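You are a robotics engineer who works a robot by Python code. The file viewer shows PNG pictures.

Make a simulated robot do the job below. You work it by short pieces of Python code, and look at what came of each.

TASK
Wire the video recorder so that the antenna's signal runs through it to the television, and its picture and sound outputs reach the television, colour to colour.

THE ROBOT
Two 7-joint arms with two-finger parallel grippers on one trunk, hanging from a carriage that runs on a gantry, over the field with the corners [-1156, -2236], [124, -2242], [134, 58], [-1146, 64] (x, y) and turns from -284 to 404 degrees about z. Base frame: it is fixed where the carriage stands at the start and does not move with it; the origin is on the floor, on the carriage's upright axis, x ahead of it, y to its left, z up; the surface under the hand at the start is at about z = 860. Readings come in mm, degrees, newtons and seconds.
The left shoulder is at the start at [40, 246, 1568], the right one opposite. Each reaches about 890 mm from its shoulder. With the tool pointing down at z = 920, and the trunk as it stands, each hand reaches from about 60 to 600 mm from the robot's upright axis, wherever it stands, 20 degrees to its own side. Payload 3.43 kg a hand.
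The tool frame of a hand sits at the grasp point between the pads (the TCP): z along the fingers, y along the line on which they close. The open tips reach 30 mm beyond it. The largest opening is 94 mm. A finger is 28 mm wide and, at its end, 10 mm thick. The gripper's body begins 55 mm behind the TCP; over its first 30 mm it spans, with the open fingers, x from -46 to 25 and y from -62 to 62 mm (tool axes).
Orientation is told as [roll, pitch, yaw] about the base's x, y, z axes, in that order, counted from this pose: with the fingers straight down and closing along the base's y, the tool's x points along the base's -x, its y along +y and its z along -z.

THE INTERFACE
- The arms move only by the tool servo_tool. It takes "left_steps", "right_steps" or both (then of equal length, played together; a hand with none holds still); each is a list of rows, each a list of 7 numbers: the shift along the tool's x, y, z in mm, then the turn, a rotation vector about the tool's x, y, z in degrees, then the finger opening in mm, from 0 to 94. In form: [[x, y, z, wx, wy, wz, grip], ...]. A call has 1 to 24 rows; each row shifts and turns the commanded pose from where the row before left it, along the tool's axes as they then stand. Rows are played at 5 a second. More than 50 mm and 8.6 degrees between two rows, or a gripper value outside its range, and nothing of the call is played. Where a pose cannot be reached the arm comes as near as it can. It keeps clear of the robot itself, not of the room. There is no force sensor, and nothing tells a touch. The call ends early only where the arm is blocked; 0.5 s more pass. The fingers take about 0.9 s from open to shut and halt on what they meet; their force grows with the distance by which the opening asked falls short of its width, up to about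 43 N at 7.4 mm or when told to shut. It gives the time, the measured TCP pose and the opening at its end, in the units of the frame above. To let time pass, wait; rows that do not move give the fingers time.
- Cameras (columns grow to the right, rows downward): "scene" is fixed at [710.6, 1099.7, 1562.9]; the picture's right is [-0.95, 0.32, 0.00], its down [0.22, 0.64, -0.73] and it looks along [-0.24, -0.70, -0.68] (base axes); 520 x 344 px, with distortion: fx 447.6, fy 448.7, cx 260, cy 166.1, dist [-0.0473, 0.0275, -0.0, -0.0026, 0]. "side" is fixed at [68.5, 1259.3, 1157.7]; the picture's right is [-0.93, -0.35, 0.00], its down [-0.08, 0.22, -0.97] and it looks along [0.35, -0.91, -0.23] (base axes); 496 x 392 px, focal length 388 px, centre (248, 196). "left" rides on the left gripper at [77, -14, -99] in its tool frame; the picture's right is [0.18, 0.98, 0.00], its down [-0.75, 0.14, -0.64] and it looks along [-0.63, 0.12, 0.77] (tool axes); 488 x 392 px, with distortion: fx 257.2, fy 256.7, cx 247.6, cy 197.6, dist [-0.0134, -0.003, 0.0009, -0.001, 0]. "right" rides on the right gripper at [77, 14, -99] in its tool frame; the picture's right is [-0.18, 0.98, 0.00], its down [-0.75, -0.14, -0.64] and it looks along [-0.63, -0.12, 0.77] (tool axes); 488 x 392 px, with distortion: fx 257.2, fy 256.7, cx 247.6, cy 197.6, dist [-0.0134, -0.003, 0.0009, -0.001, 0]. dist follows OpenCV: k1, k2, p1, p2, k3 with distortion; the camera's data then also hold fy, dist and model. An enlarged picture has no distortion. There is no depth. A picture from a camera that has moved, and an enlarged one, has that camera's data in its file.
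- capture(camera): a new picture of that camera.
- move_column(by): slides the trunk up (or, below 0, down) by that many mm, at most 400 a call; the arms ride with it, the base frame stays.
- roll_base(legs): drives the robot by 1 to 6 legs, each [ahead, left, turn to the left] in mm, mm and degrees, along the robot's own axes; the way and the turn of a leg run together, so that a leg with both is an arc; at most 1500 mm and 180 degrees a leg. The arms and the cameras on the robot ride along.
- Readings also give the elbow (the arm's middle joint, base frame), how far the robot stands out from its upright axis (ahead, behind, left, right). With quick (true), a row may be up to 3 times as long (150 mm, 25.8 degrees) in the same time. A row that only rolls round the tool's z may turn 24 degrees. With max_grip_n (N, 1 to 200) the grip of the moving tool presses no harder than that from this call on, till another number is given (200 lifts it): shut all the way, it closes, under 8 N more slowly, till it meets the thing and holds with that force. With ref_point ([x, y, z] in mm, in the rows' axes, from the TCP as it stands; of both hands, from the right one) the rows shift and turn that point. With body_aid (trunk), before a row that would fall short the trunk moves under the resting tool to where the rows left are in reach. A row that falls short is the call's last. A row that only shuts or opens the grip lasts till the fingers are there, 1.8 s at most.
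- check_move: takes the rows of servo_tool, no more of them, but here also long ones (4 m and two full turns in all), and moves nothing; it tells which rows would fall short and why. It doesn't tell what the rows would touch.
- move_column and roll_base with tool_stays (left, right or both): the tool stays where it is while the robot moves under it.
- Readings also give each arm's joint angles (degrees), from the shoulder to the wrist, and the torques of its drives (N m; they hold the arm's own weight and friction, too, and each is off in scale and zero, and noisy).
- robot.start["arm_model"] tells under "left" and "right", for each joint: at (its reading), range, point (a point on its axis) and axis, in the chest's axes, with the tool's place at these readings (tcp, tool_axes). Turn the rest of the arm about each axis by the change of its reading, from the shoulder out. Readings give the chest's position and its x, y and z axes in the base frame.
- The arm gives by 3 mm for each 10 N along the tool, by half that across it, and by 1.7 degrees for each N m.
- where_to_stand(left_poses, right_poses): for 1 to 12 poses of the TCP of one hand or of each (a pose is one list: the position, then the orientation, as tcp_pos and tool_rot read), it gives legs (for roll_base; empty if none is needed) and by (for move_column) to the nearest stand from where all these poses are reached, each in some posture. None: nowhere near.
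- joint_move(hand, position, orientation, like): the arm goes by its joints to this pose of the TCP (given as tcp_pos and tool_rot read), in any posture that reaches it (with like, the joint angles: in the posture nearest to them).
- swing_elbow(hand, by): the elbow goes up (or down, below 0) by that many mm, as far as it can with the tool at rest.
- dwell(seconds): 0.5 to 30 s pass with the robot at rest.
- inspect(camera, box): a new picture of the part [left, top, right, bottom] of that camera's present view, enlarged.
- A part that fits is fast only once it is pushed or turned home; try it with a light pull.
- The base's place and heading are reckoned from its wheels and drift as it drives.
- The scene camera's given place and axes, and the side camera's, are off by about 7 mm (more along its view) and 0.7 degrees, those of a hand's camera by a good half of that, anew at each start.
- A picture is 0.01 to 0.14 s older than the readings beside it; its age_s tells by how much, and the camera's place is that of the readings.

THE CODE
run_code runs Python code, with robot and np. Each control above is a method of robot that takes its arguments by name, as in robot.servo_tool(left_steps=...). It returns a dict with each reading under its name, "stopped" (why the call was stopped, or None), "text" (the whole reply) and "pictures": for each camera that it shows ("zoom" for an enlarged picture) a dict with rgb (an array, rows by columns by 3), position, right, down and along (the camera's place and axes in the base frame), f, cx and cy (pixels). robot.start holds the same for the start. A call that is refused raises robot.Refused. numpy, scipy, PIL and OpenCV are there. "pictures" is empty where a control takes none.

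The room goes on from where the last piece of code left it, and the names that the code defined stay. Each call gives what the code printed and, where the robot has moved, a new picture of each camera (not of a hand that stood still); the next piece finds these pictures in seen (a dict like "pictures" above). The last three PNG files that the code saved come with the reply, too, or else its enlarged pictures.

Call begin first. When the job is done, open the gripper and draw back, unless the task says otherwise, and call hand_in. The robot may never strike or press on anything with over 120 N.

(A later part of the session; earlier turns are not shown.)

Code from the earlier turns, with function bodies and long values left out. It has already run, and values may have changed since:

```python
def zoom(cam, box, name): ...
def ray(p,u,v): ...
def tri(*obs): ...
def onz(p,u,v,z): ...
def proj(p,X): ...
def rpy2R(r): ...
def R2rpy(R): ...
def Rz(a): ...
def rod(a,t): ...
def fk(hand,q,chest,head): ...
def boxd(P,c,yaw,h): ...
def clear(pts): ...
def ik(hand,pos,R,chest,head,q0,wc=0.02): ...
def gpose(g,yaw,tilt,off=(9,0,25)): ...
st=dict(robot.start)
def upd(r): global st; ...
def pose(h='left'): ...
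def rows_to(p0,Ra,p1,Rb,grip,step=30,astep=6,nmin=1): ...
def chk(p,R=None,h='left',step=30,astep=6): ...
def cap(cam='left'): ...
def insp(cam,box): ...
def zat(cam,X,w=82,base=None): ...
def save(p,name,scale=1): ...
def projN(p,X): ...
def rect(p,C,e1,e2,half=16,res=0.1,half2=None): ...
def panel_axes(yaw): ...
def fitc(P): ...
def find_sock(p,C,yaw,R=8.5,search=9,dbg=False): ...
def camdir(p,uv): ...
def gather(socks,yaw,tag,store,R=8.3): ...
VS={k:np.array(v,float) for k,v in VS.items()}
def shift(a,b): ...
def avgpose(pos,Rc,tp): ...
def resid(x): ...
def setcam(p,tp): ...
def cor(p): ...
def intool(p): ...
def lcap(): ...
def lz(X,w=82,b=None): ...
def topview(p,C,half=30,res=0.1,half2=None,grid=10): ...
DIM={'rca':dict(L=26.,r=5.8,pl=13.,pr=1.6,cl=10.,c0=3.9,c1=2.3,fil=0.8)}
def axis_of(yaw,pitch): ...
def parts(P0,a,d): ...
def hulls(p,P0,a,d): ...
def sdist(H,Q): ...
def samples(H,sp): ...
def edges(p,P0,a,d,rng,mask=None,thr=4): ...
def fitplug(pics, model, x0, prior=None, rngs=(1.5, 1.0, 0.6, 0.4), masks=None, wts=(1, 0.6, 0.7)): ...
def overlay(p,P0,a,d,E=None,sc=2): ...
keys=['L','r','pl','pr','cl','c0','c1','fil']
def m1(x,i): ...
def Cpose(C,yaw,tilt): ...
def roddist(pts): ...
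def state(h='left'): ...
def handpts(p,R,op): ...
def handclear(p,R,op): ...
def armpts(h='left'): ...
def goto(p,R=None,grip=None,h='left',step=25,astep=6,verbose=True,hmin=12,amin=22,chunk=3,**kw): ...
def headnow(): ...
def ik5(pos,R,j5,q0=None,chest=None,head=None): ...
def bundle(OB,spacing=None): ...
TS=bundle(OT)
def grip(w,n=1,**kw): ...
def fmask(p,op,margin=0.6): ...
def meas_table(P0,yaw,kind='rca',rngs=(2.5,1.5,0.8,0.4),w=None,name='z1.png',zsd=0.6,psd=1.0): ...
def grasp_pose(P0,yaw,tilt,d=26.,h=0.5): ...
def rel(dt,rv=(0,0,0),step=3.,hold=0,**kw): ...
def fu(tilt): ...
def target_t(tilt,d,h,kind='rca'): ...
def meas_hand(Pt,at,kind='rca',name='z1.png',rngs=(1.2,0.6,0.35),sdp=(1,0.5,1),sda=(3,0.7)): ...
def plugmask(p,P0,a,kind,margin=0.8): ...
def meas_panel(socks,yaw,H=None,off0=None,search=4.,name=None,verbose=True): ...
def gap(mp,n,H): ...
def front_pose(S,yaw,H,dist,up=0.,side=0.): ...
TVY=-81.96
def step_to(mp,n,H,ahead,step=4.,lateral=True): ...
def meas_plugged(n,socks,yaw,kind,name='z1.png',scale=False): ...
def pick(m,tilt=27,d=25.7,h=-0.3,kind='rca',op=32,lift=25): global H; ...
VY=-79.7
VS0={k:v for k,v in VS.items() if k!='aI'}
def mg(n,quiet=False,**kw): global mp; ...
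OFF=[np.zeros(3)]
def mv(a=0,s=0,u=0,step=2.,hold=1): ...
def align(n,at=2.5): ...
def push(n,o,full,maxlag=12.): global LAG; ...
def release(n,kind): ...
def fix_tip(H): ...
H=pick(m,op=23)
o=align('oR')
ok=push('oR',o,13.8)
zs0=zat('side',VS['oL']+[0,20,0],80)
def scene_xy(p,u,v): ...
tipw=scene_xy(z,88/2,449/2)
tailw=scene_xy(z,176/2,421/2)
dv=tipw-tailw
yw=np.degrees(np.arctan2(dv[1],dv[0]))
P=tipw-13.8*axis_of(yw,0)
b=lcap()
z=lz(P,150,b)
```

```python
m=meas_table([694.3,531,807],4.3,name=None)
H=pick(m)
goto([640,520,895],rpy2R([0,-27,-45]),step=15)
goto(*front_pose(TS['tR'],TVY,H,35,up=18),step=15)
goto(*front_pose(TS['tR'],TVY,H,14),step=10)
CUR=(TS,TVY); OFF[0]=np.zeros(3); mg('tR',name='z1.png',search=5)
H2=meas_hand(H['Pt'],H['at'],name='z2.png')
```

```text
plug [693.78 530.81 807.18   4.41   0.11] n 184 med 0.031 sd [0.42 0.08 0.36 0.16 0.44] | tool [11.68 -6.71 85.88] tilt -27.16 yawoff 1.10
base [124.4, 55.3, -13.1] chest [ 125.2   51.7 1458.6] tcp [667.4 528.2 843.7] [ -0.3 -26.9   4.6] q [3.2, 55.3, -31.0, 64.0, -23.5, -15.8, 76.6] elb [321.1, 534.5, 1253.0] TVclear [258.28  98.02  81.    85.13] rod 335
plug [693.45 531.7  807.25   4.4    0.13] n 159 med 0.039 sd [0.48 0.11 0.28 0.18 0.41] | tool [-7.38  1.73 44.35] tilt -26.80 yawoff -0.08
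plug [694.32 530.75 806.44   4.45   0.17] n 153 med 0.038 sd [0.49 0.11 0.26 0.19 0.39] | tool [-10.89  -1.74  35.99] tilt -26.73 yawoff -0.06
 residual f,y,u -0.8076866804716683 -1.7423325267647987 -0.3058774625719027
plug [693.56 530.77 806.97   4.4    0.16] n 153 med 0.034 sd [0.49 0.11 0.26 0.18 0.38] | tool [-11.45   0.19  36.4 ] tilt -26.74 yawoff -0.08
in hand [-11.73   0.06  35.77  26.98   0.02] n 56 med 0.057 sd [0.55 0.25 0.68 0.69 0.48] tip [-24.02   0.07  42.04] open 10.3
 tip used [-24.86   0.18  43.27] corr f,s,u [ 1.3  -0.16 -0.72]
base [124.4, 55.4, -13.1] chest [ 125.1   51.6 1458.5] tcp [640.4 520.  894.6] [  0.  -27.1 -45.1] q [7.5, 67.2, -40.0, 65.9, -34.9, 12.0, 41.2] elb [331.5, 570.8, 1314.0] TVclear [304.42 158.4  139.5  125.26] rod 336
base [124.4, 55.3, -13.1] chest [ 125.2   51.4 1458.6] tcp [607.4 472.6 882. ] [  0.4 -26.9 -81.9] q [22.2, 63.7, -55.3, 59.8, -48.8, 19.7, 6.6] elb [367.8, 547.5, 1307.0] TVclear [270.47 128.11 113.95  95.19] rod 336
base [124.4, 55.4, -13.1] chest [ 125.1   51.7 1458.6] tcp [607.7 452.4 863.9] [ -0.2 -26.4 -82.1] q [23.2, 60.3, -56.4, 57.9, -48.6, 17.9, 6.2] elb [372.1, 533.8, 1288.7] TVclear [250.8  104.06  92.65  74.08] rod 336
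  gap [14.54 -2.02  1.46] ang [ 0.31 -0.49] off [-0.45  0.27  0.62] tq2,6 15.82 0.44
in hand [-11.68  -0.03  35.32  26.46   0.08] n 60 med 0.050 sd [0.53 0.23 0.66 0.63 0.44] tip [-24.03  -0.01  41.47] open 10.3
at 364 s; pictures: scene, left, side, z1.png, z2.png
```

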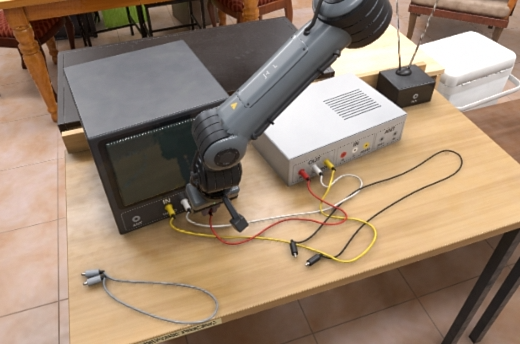

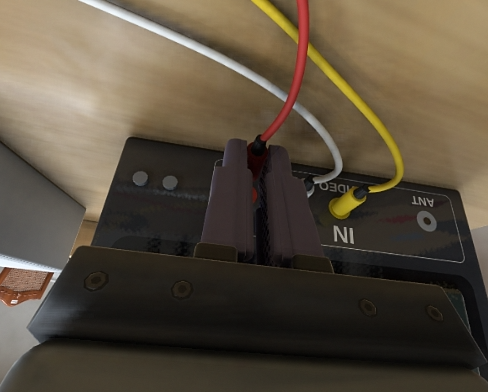

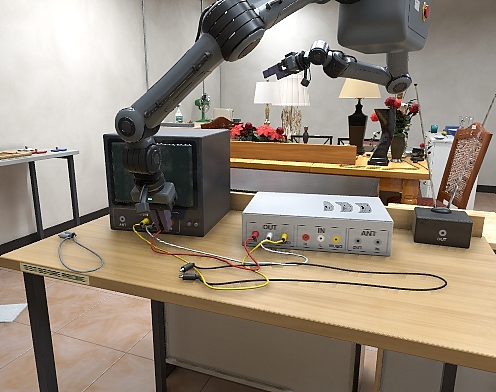

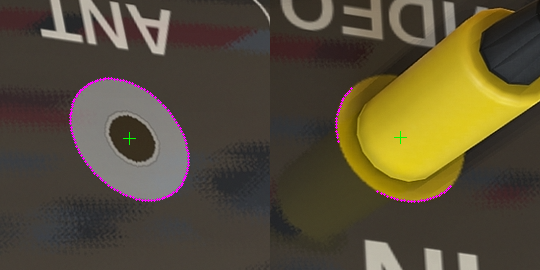

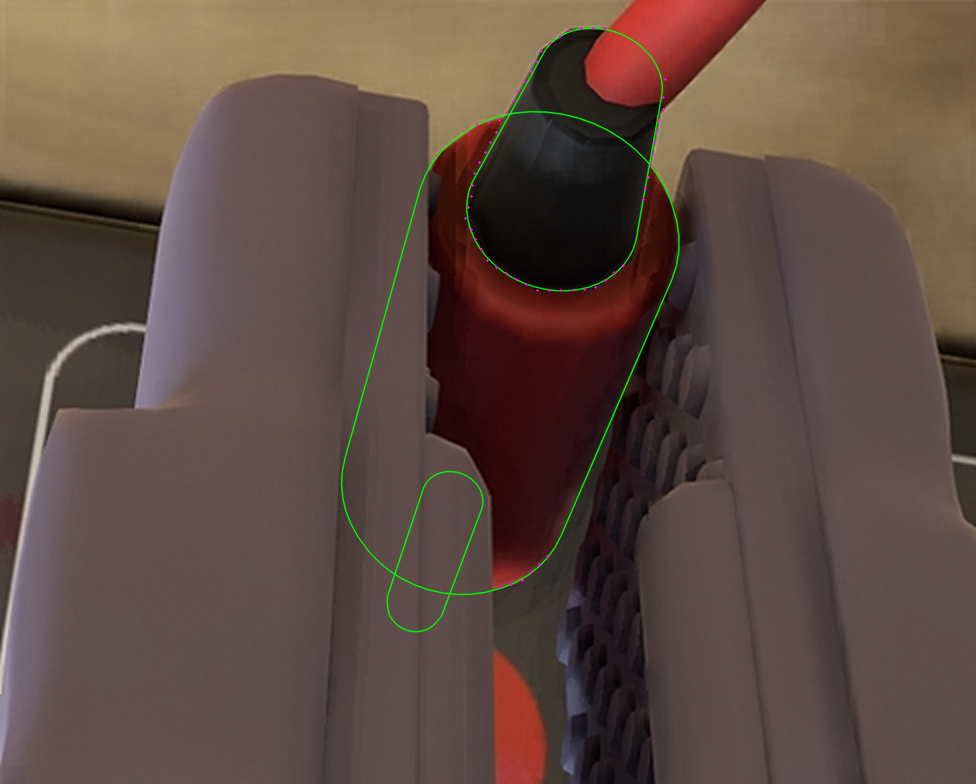

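```python
import inspect as _i
H['tip']=H['tip']+0.25*fu(27)[1]
meas_panel.__code__=meas_panel.__code__.replace(co_consts=tuple((0.07 if (isinstance(c,float) and False) else c) for c in meas_panel.__code__.co_consts))
o=align('tR'); mg('tR',name='z2.png'); ok=push('tR',o,13.8)
H2=meas_hand(H['Pt'],H['at'],name=None)
if ok:
    release('tR','rca'); meas_plugged('tR',TS,TVY,'rca')
zs0=zat('side',TS['tL']+[0,10,8],70); save(zs0,'z3.png',2)
```

```text
gap [14.5  -2.01  1.24] ang [ 0.3  -0.49] off [-0.46  0.29  0.63] tq2,6 15.82 0.44
  gap [ 7.08  1.3  -1.15] ang [ 0.28 -0.42] off [-0.18  0.18  0.06] tq2,6 14.75 0.44
  gap [ 3.09 -0.09  0.04] ang [ 0.33 -0.49] off [-0.58  0.53  0.48] tq2,6 14.44 0.26
  gap [ 3.05 -0.06  0.03] ang [ 0.32 -0.49] off [-0.61  0.55  0.49] tq2,6 14.44 0.26
cmd 2.1  gap [ 1.99 -0.72  0.27] ang [ 0.32 -0.49] off [-0.78 -0.84  0.53] tq2,6 15.4 0.45
cmd 1.1  gap [ 0.56 -0.07  0.36] ang [ 0.26 -0.54] off [-1.06  0.49 -0.57] tq2,6 14.68 0.29
cmd 0.1  gap [-0.25  0.08 -0.22] ang [ 0.29 -0.49] off [-0.34  0.88  0.11] tq2,6 14.54 0.45
cmd -0.9  gap [-1.7   0.45 -0.06] ang [ 0.29 -0.4 ] off [-0.14  0.51  0.75] tq2,6 14.61 0.31
cmd -2.4  gap [-2.78  0.79  0.  ] ang [ 0.28 -0.36] off [-0.15  0.18  0.81] tq2,6 14.46 0.41
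cmd -3.9  gap [-4.24  0.23  0.4 ] ang [ 0.31 -0.11] off [-1.24  0.28 -0.2 ] tq2,6 14.09 0.61
cmd -5.4  gap [-4.26  0.11  0.18] ang [ 0.33 -0.43] off [-0.84  0.72 -0.13] tq2,6 14.15 0.99
cmd -6.9  gap [-5.24  0.13  0.23] ang [ 0.29 -0.45] off [-0.22  0.29  0.48] tq2,6 12.55 0.93
cmd -8.4  gap [-7.79  0.16  0.18] ang [ 0.26 -0.42] off [ 0.26 -0.37  1.01] tq2,6 12.9 1.28
cmd -9.9  gap [-8.76  0.18  0.31] ang [ 0.19 -0.55] off [-0.9   0.48  0.02] tq2,6 13.36 1.32
cmd -11.4  gap [-9.16  0.11  0.22] ang [ 0.27 -0.47] off [-1.1   0.03  0.51] tq2,6 11.37 1.3
cmd -12.9  gap [-9.85  0.16  0.33] ang [ 0.22 -0.67] off [-0.27 -0.13 -0.42] tq2,6 11.29 1.54
cmd -14.4  gap [-10.27   0.19   0.36] ang [ 0.11 -0.77] off [-0.29  0.08 -0.8 ] tq2,6 10.39 1.88
cmd -15.9  gap [-10.56   0.11   0.23] ang [ 0.17 -0.91] off [-0.44  0.01 -0.16] tq2,6 9.61 2.12
cmd -17.4  gap [-10.68   0.11   0.24] ang [ 0.15 -0.93] off [-0.43 -0.01 -0.16] tq2,6 9.16 2.09
cmd -18.9  gap [-11.05   0.07   0.2 ] ang [ 0.18 -1.05] off [-0.89 -0.42  0.25] tq2,6 7.83 2.27
cmd -20.4  gap [-14.56   0.36   0.47] ang [ 0.05 -0.9 ] off [0.76 0.58 0.69] tq2,6 9.18 2.14
cmd -21.9  gap [-16.27   0.67   1.02] ang [ 0.1 -1. ] off [-1.62  1.34  0.47] tq2,6 8.54 2.13
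cmd -23.4  gap [-15.26   0.1    0.36] ang [ 0.12 -1.09] off [-0.96  0.53 -0.11] tq2,6 7.29 2.37
cmd -24.9  gap [-15.33   0.15   0.4 ] ang [ 0.08 -1.21] off [-0.73  0.22  0.14] tq2,6 5.53 2.78
cmd -26.4  gap [-15.25   0.12   0.39] ang [ 0.07 -1.4 ] off [-0.57  0.02  0.45] tq2,6 5.41 3.05
HOME
in hand [-11.64   0.03  35.36  26.6    0.31] n 58 med 0.048 sd [0.51 0.23 0.65 0.63 0.43] tip [-23.98   0.11  41.54] open 10.2
  gap [-15.26   0.04   0.23] ang [ 0.36 -0.29] off [-0.47 -0.01  0.55] tq2,6 12.4 0.96
  gap [-15.53   0.19   0.33] ang [0.22 0.31] off [ 0.12  1.34 -0.39] tq2,6 17.52 -0.41
tR body gap to panel, side, up, yaw, pitch [-0.71 -0.08  0.12  0.17  0.63] 151 med 0.060 [0.3  0.06 0.14 0.16 0.38]
at 385 s; pictures: scene, left, side, z2.png, z1.png, z3.png
```

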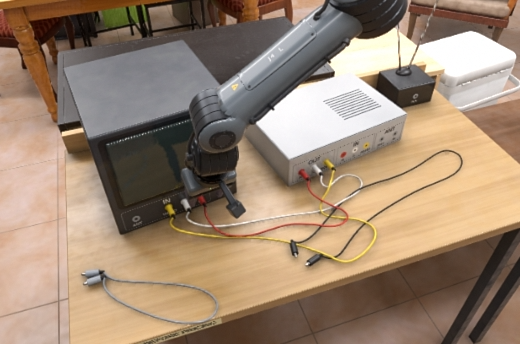

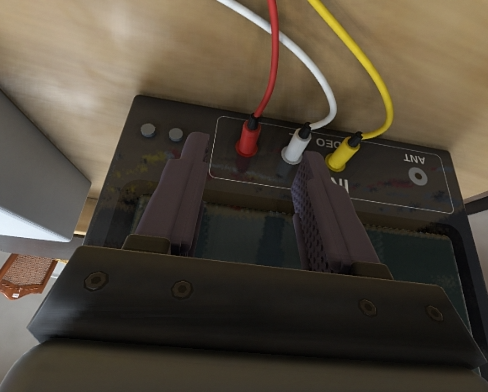

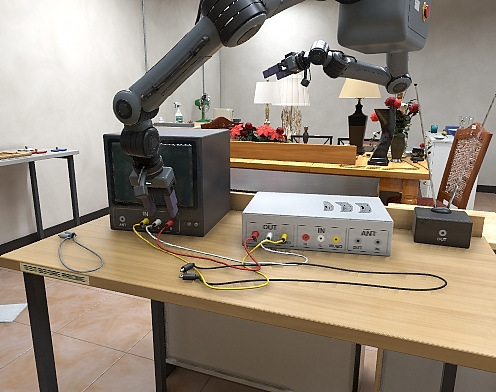

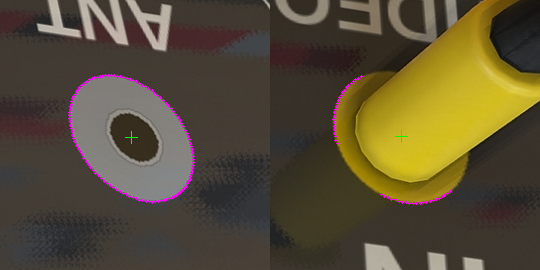

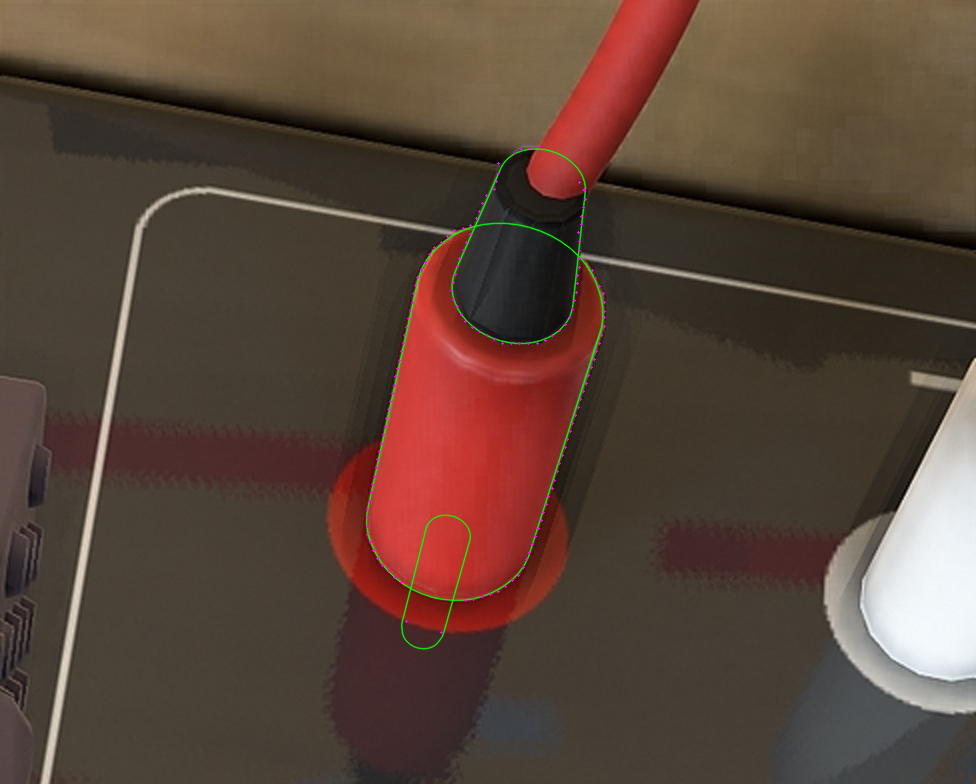

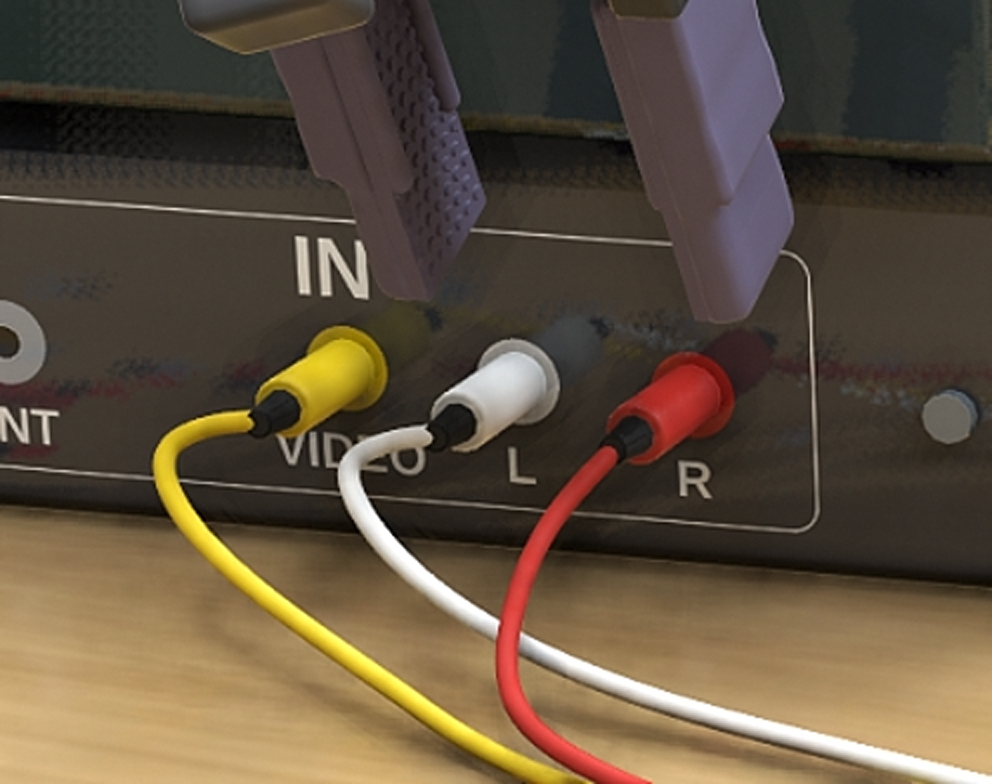

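```python
goto([560,520,930],rpy2R([0,-25,-60]),grip=80)
r=upd(robot.move_column(by=50,tool_stays='left')); state()
goto([470,610,900],rpy2R([0,5,-20]))
bA=lcap(); z=lz([440,590,808],260,bA); save(topview(z,np.array([440,590,808.]),70,0.175,grid=10),'z1.png')
K2=np.array([436,620,808.5]); zA=lz(K2,100,bA); zA1=lz([463,578,808],100,bA); opA=st['left_opening']
goto([440,625,880],rpy2R([0,-20,-70]))
bB=lcap(); zB=lz(K2,110,bB); zB1=lz([463,578,808],100,bB)
save(np.hstack([topview(zA,K2),topview(zB,K2)]),'z2.png'); save(np.hstack([zA1['rgb'],zB1['rgb']]),'z3.png')
```

```text
base [124.4, 55.4, -13.1] chest [ 125.2   52.3 1458.3] tcp [559.4 518.6 930.5] [  0.1 -25.2 -60.3] q [-4.3, 83.0, -44.8, 84.0, -24.6, 17.0, 40.6] elb [310.0, 605.0, 1392.4] TVclear [379.62 188.83 162.3  143.28] rod 336
base [124.4, 55.4, -13.1] chest [ 124.7   52.7 1504.3] tcp [559.2 521.1 930.1] [  0.1 -25.2 -60.3] q [2.4, 75.0, -50.6, 74.7, -26.1, 17.5, 35.2] elb [317.1, 590.2, 1394.4] TVclear [380.14 187.55 161.99 143.06] rod 373
base [124.4, 55.4, -13.1] chest [ 124.7   52.7 1504.3] tcp [469.5 609.6 899.7] [ -0.3   5.1 -20.1] q [0.1, 73.7, -49.0, 71.7, -44.2, -3.6, 71.5] elb [312.6, 587.1, 1387.6] TVclear [375.95 193.42 178.46 184.04] rod 373
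base [124.4, 55.4, -13.1] chest [ 124.8   52.6 1504.3] tcp [440.5 625.  879.6] [  0.  -20.  -69.6] q [-7.8, 73.9, -57.2, 61.2, -16.7, 29.0, 21.9] elb [291.2, 590.0, 1384.5] TVclear [385.15 265.47 270.93 261.54] rod 373
at 394 s; pictures: scene, right, left, side, z1.png, z2.png, z3.png
```

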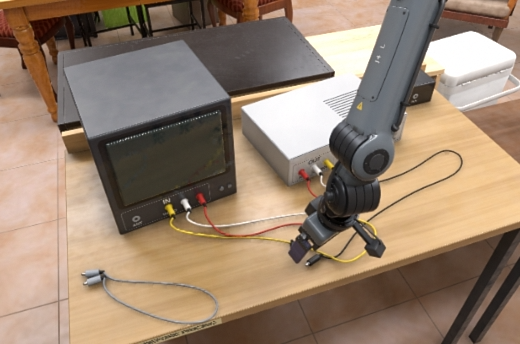

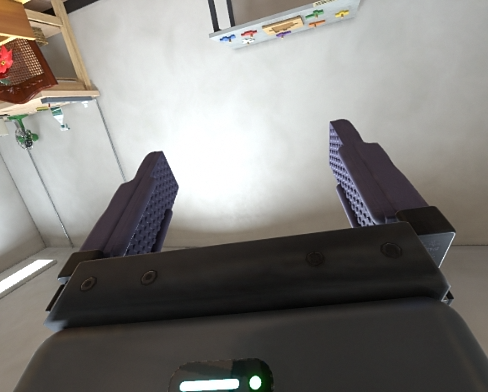

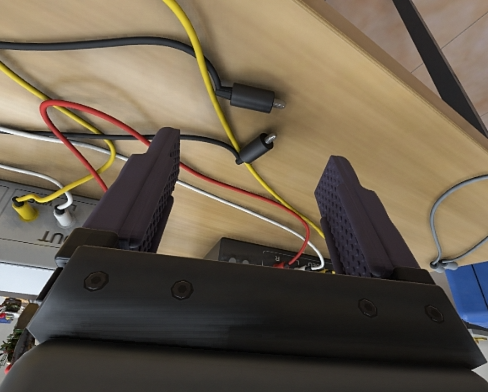

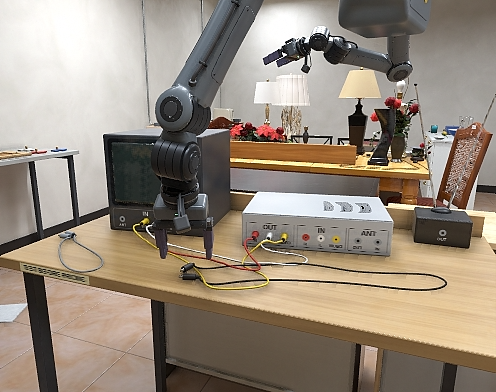

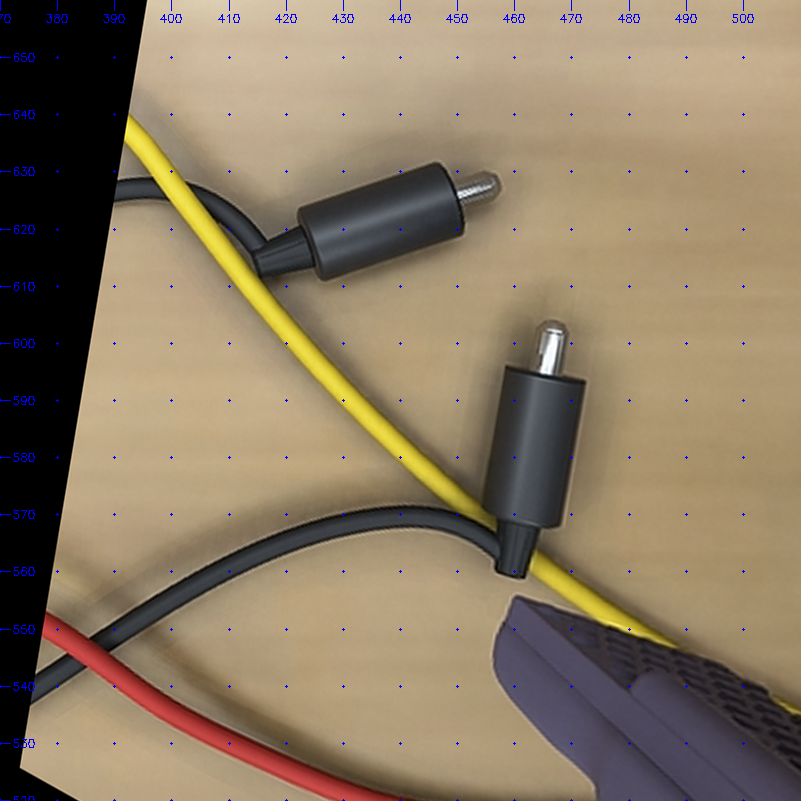

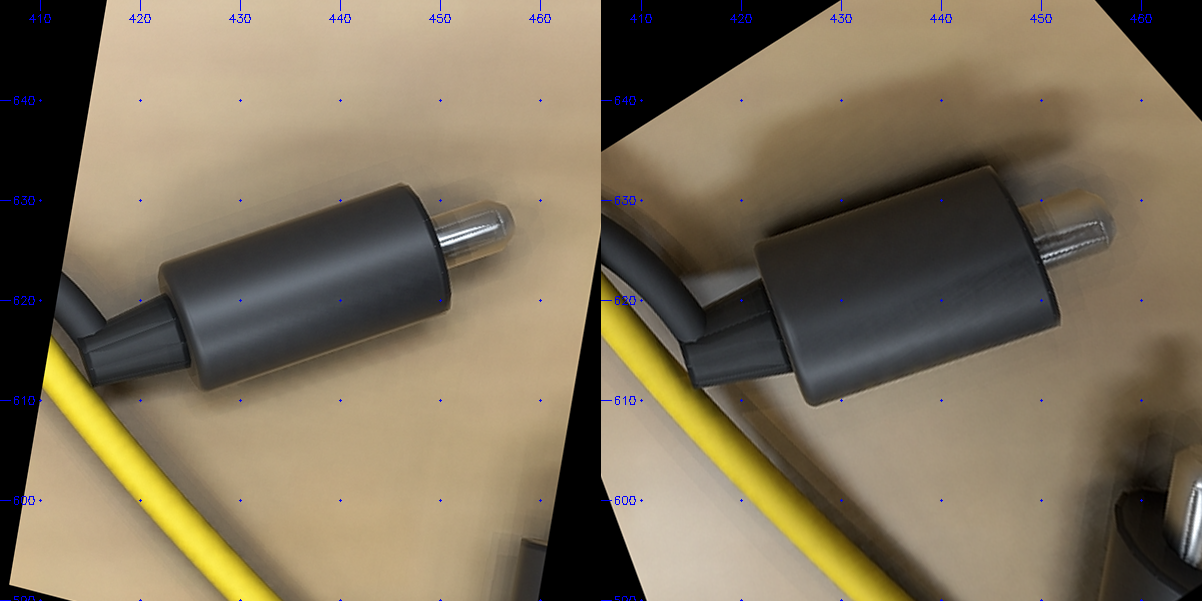

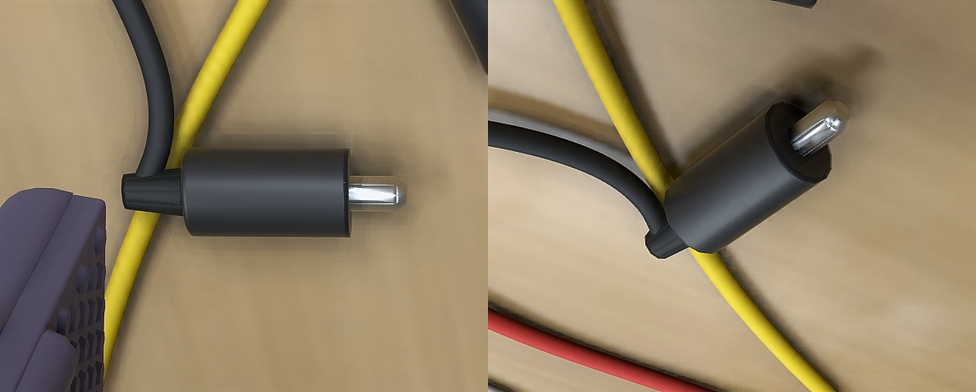

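```python
np.set_printoptions(precision=2)
def m1(x,i): return x[:3]+(x[5:8] if i==1 else 0),axis_of(x[3],x[4]),dict(zip(keys,x[8:]))
x0=np.r_[449,625.2,808,18,0,0,0,0,[26.3,6.9,8.9,2.75,9.95,3.83,2.6,0.8]]
pr=lambda x:np.r_[x[5:8]/0.65,x[4]/1,(x[15]-0.8)/0.3,(x[11]-2.75)/0.1]
x,info=fitplug([zA,zB],m1,x0,prior=pr,wts=(1,0.3,0.7))
print(x,info['n'],info['med'],info['sd'])
x_,info_=fitplug([zA1,zB1],m1,np.r_[465.4,595,808,84,0,x[5:]],prior=pr,wts=(1,0.3,0.7))
print(x_,info_['n'],info_['med'],info_['sd'])
save(np.hstack([overlay(zA,*m1(x,0),info['Es'][0])[100:700,150:850],overlay(zB,*m1(x,1),info['Es'][1])[100:700,150:850]]),'z1.png')
save(np.hstack([overlay(zA1,*m1(x_,0),info_['Es'][0])[100:700,150:850],overlay(zB1,*m1(x_,1),info_['Es'][1])[100:700,150:850]]),'z2.png')
```

```text
[448.59 625.4  808.    18.61   0.25  -0.26   0.45   0.49  26.07   6.83
   9.08   2.73   9.95   3.93   2.77   0.81] 394 0.04185147602422954 [0.27 0.07 1.04 0.15 0.3  0.13 0.53 0.52 0.18 0.05 0.28 0.08 0.12 0.08
 0.11 0.18]
[465.52 594.83 807.59  79.93  -0.15   0.08   0.12   0.22  25.91   6.76
   7.53   2.75   9.9    1.41   2.86   0.6 ] 340 0.03559408031695373 [0.37 0.17 1.07 0.29 0.5  0.21 0.58 0.55 0.22 0.04 0.31 0.08 0.18 0.25
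 0.14 0.2 ]
at 394 s; pictures: z1.png, z2.png
```

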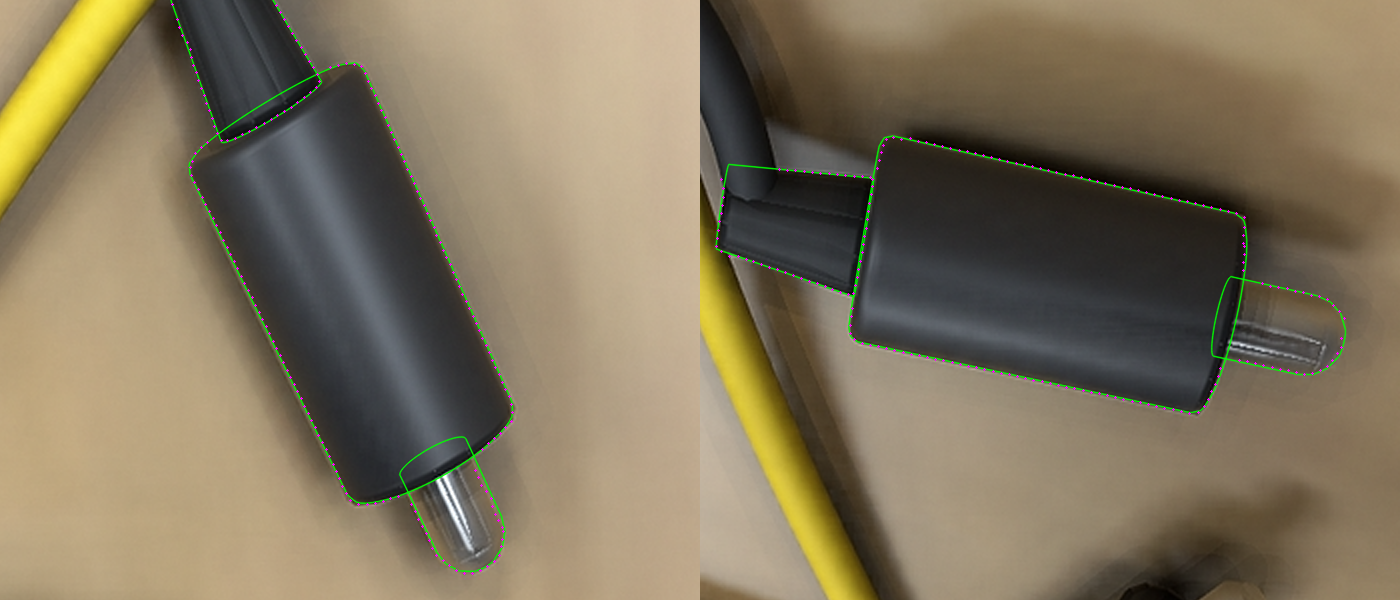

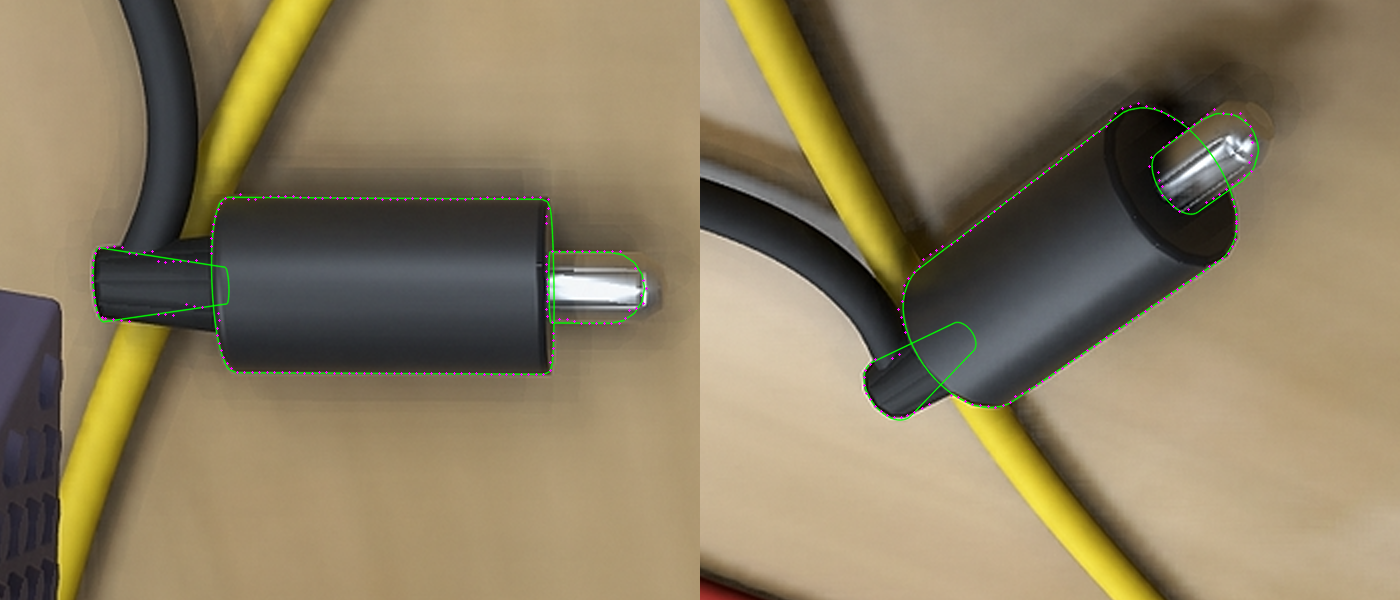

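```python
DIM['coax']=dict(L=26.15,r=6.86,pl=9.05,pr=2.73,cl=9.95,c0=3.9,c1=2.7,fil=0.8); KCOAX=1.4
goto([430,620,900],rpy2R([0,-27,-20]),grip=34)
goto(*grasp_pose([448.5,625.5,808],18.6,27,h=40))
m=meas_table([448.5,625.5,808],18.6,'coax',name='z3.png')
H=pick(m,kind='coax',op=26,lift=18)
```

```text
base [124.4, 55.4, -13.1] chest [ 124.8   52.7 1504.3] tcp [429.  619.7 899.8] [  0.3 -26.8 -20.1] q [-37.4, 77.7, -40.9, 78.0, 15.1, 9.1, 75.8] elb [259.7, 611.7, 1418.9] TVclear [426.35 293.05 271.85 258.18] rod 373
base [124.4, 55.4, -13.1] chest [ 125.1   52.3 1505.5] tcp [423.1 615.8 875.4] [  0.  -26.9  18.5] q [-37.0, 71.0, -36.6, 82.2, 11.9, -14.9, 102.8] elb [238.9, 601.6, 1387.3] TVclear [418.26 256.07 228.92 226.07] rod 374
plug [448.13 625.95 807.71  18.32   0.72] n 165 med 0.043 sd [0.39 0.2  0.33 0.19 0.59] | tool [ 5.85  0.86 72.04] tilt -26.14 yawoff -0.23
base [124.4, 55.4, -13.1] chest [ 125.1   52.2 1505.4] tcp [423.3 618.1 842.4] [  0.  -26.9  18.5] q [-31.8, 64.3, -37.5, 74.3, 9.9, -11.6, 98.4] elb [221.9, 588.1, 1354.8] TVclear [400.58 252.06 230.61 227.72] rod 371
plug [448.06 625.05 807.93  18.71   1.08] n 140 med 0.061 sd [0.48 0.23 0.28 0.2  0.51] | tool [-8.04 -1.15 42.83] tilt -25.84 yawoff 0.11
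plug [448.76 624.93 807.99  18.68   1.53] n 146 med 0.066 sd [0.49 0.23 0.26 0.2  0.47] | tool [-11.13   0.09  36.8 ] tilt -25.36 yawoff 0.09
 residual f,y,u -0.2278961670353445 0.0890190785434042 -1.8590162682837887
plug [447.88 624.84 807.45  18.78   0.32] n 130 med 0.048 sd [0.48 0.22 0.25 0.19 0.47] | tool [-12.03  -0.49  34.9 ] tilt -26.60 yawoff 0.25
in hand [-12.64   0.18  34.65  24.58  -0.13] n 52 med 0.039 sd [0.55 0.26 0.67 0.7  0.48] tip [-20.87   0.16  38.42] open 12.1
 tip used [-21.66   0.21  39.56] corr f,s,u [ 1.19 -0.15 -0.71]
at 405 s; pictures: scene, left, side, z3.png, z1.png, z2.png
```

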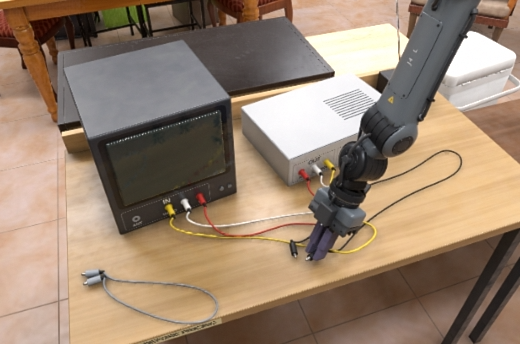

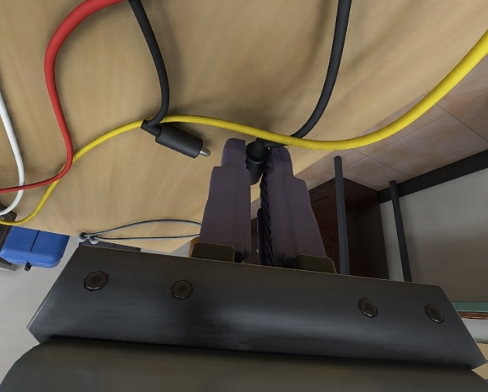

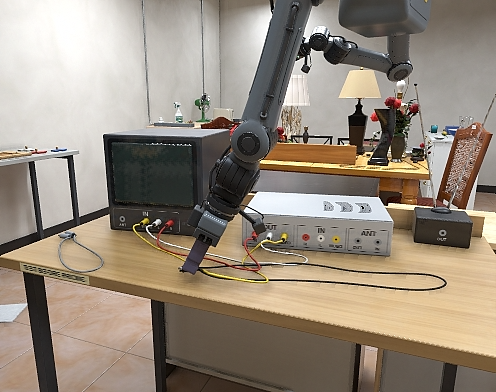

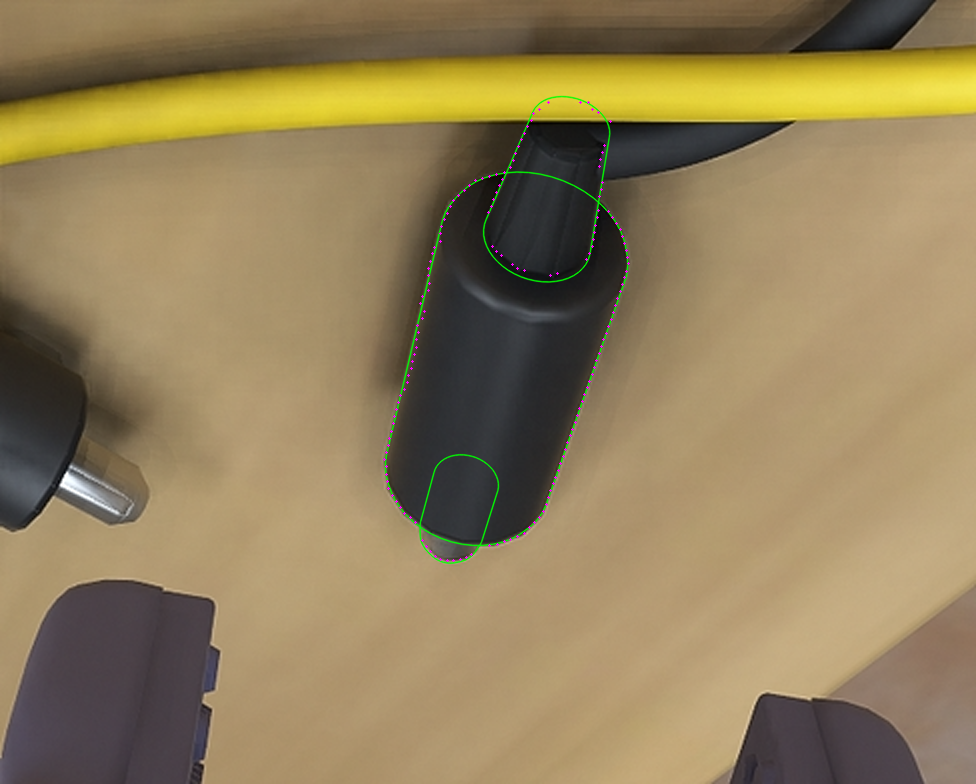

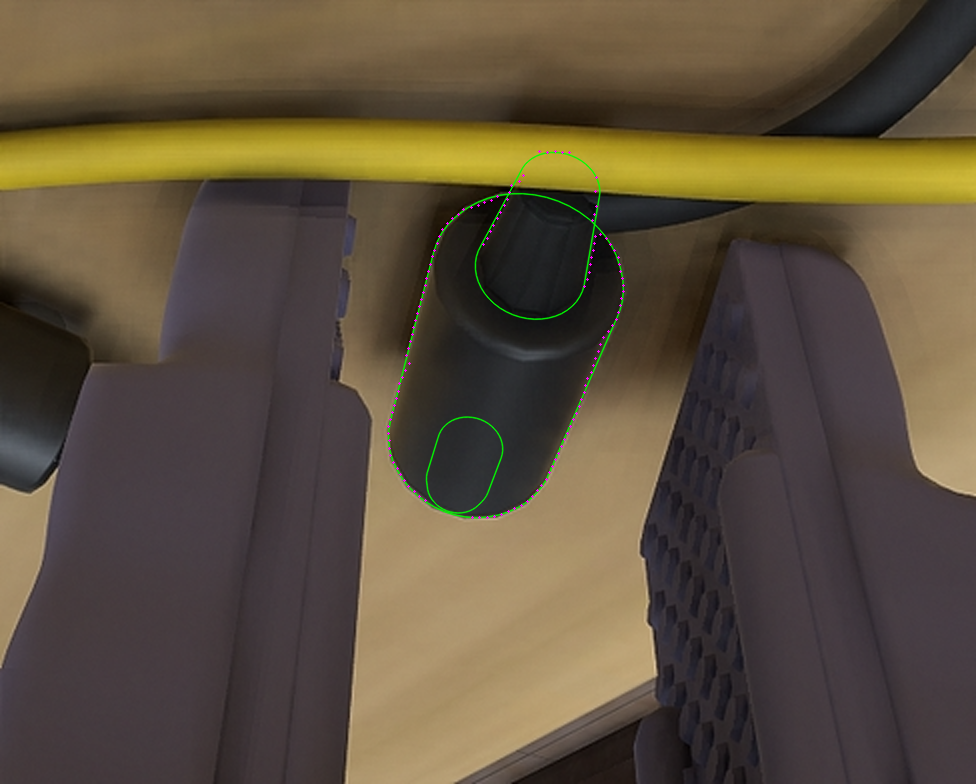

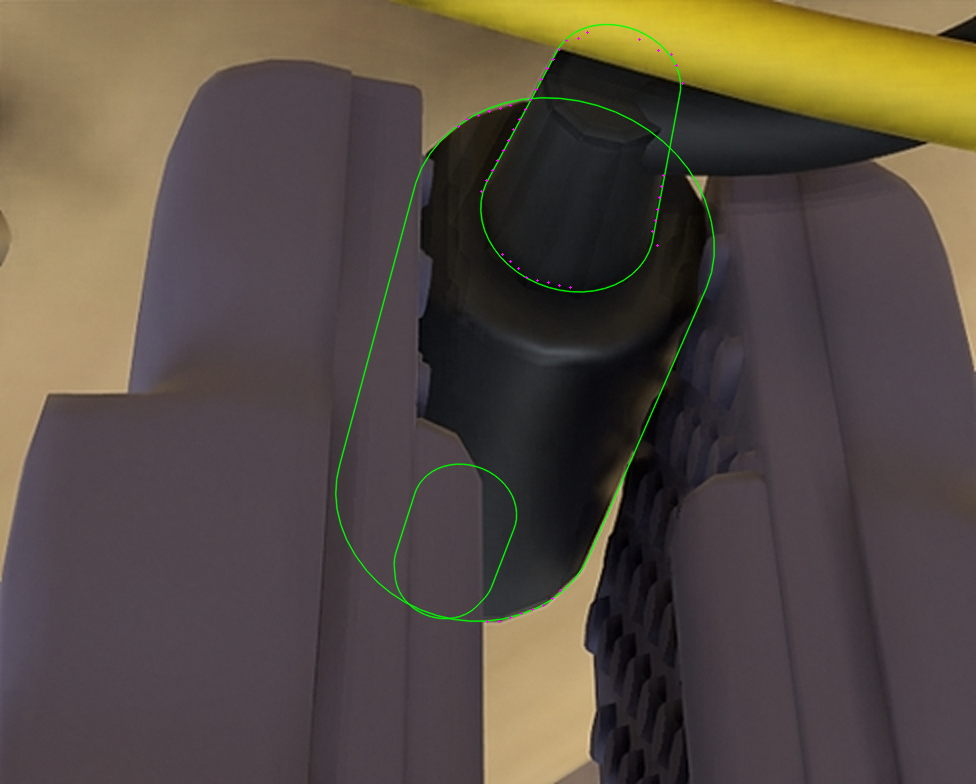

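```python
Hpre=H['m']
goto([450,700,848],rpy2R([0,-27,25]),step=12,hmin=8)
goto([380,750,848],rpy2R([0,-27,20]),step=12,hmin=8)
upd(robot.dwell(seconds=1))
z=insp('scene',[230,140,480,305]); save(z,'z1.png',2)
z=insp('side',[130,230,330,330]); save(z,'z3.png',2)
H2=meas_hand(Hpre['Pt'],Hpre['at'],'coax',name='z2.png')
```

```text
base [124.4, 55.4, -13.1] chest [ 125.1   52.3 1505.4] tcp [449.4 700.5 849.7] [  0.2 -27.1  24.9] q [-26.7, 63.1, -33.8, 60.1, 2.1, -2.8, 102.4] elb [233.3, 581.0, 1342.2] TVclear [386.09 273.21 271.72 277.09] rod 370
base [124.4, 55.4, -13.1] chest [ 125.1   52.2 1505.4] tcp [381.2 749.7 848. ] [ -0.1 -27.1  20. ] q [-32.2, 60.2, -34.3, 49.3, 9.2, 10.8, 99.0] elb [213.0, 577.6, 1335.9] TVclear [395.87 345.2  356.29 359.78] rod 367
in hand [-12.34   0.07  34.34  25.58   0.1 ] n 58 med 0.025 sd [0.5  0.23 0.63 0.57 0.42] tip [-20.5    0.09  38.24] open 12.1
at 410 s; pictures: scene, left, side, z1.png, z3.png, z2.png
```

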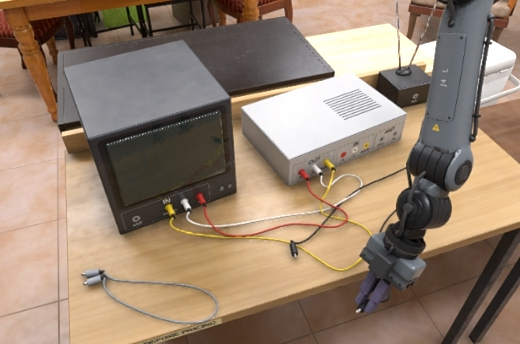

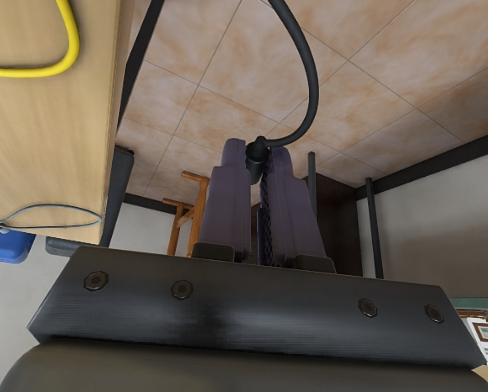

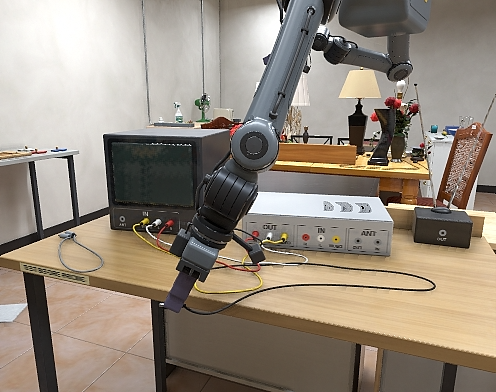

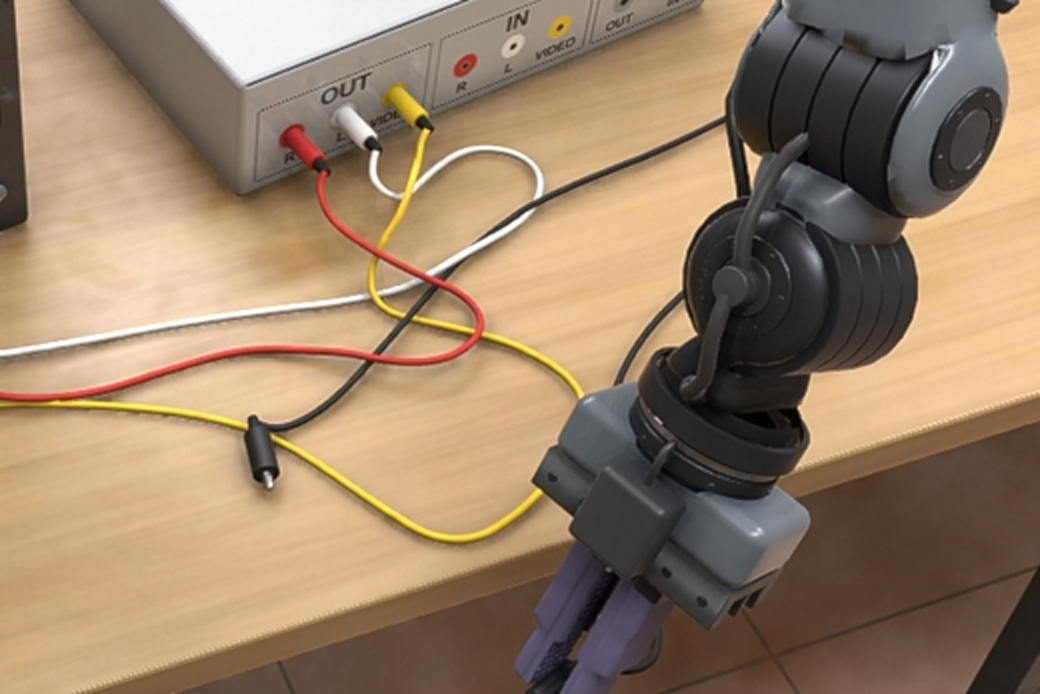

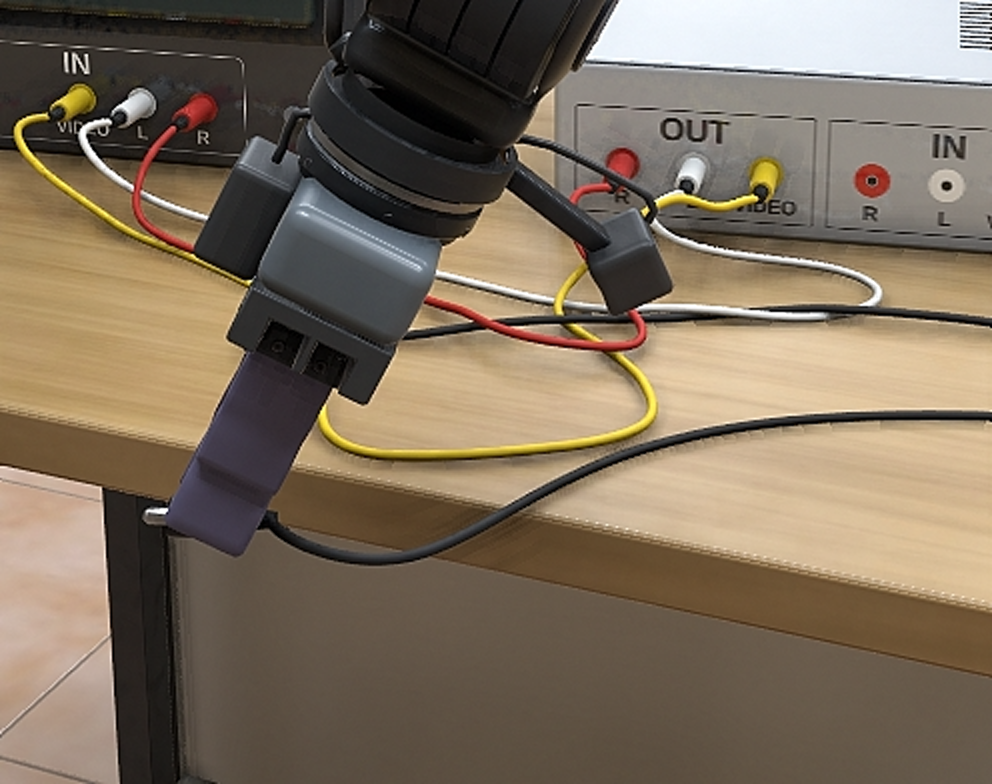

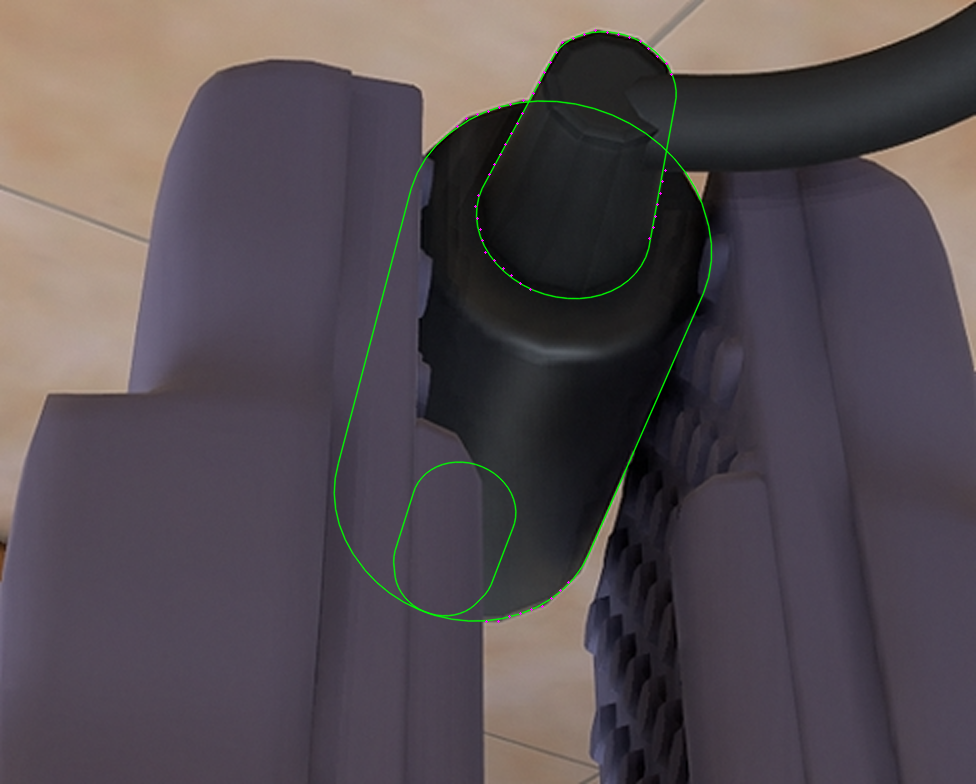

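```python
H=H2; fix_tip(H)
goto([300,700,920],rpy2R([0,-26,-10]),step=15,hmin=8)
r=upd(robot.move_column(by=35,tool_stays='left')); state()
r=upd(robot.roll_base(legs=[[0,0,23]],tool_stays='left')); state()
goto([190,580,960],rpy2R([0,-26,-55]),step=15)
goto([115,480,920],rpy2R([0,-26,-80]),step=15)
VS0=dict(VS0)
OV=[]; print(gather({'aI':VS['aI'],'aO':VS['aO'],'iV':VS['iV'],'iL':VS['iL']},VY,0,OV,R=8.4))
z=insp('scene',[290,100,520,280]); save(z,'z1.png',2)
```

```text
tip used [-21.29   0.18  39.39] corr f,s,u [ 1.21 -0.15 -0.69]
base [124.5, 55.4, -13.1] chest [ 125.2   52.3 1504.2] tcp [299.1 699.7 919. ] [ -0.1 -26.3  -9.9] q [-53.5, 75.5, -45.7, 69.4, 37.2, 12.8, 90.9] elb [223.7, 614.1, 1425.4] TVclear [443.7  421.56 406.98 393.  ] rod 373
base [124.4, 55.4, -13.1] chest [ 125.4   52.1 1540.9] tcp [299.4 700.  919.3] [ -0.1 -26.3  -9.9] q [-45.7, 68.7, -46.8, 61.6, 31.7, 16.7, 87.1] elb [205.4, 604.0, 1423.2] TVclear [459.81 419.91 406.83 392.83] rod 403
base [124.0, 53.0, 9.6] chest [ 125.5   52.  1541. ] tcp [301.8 700.5 919.5] [ -0.3 -26.3 -10.1] q [-7.1, 70.5, -49.0, 66.3, -9.4, 15.8, 58.0] elb [73.2, 607.9, 1405.1] TVclear [532.82 417.32 405.89 391.73] rod 372
base [124.0, 53.0, 9.6] chest [ 125.4   52.  1541. ] tcp [188.6 580.5 960. ] [ -0.1 -26.1 -55.3] q [-18.2, 85.5, -58.5, 90.4, -2.5, 19.2, 25.0] elb [67.4, 633.7, 1486.1] TVclear [561.56 448.13 424.34 403.37] rod 375
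base [124.0, 53.0, 9.6] chest [ 125.5   52.1 1541. ] tcp [116.8 478.4 921.5] [  0.3 -26.1 -79.7] q [-18.7, 78.2, -63.6, 94.9, -8.3, 10.1, -2.5] elb [52.3, 619.7, 1443.5] TVclear [555.28 429.38 414.4  406.67] rod 375
{'aI': array([ 87.57, 348.29, 837.43])}
at 424 s; pictures: scene, right, left, side, z1.png
```

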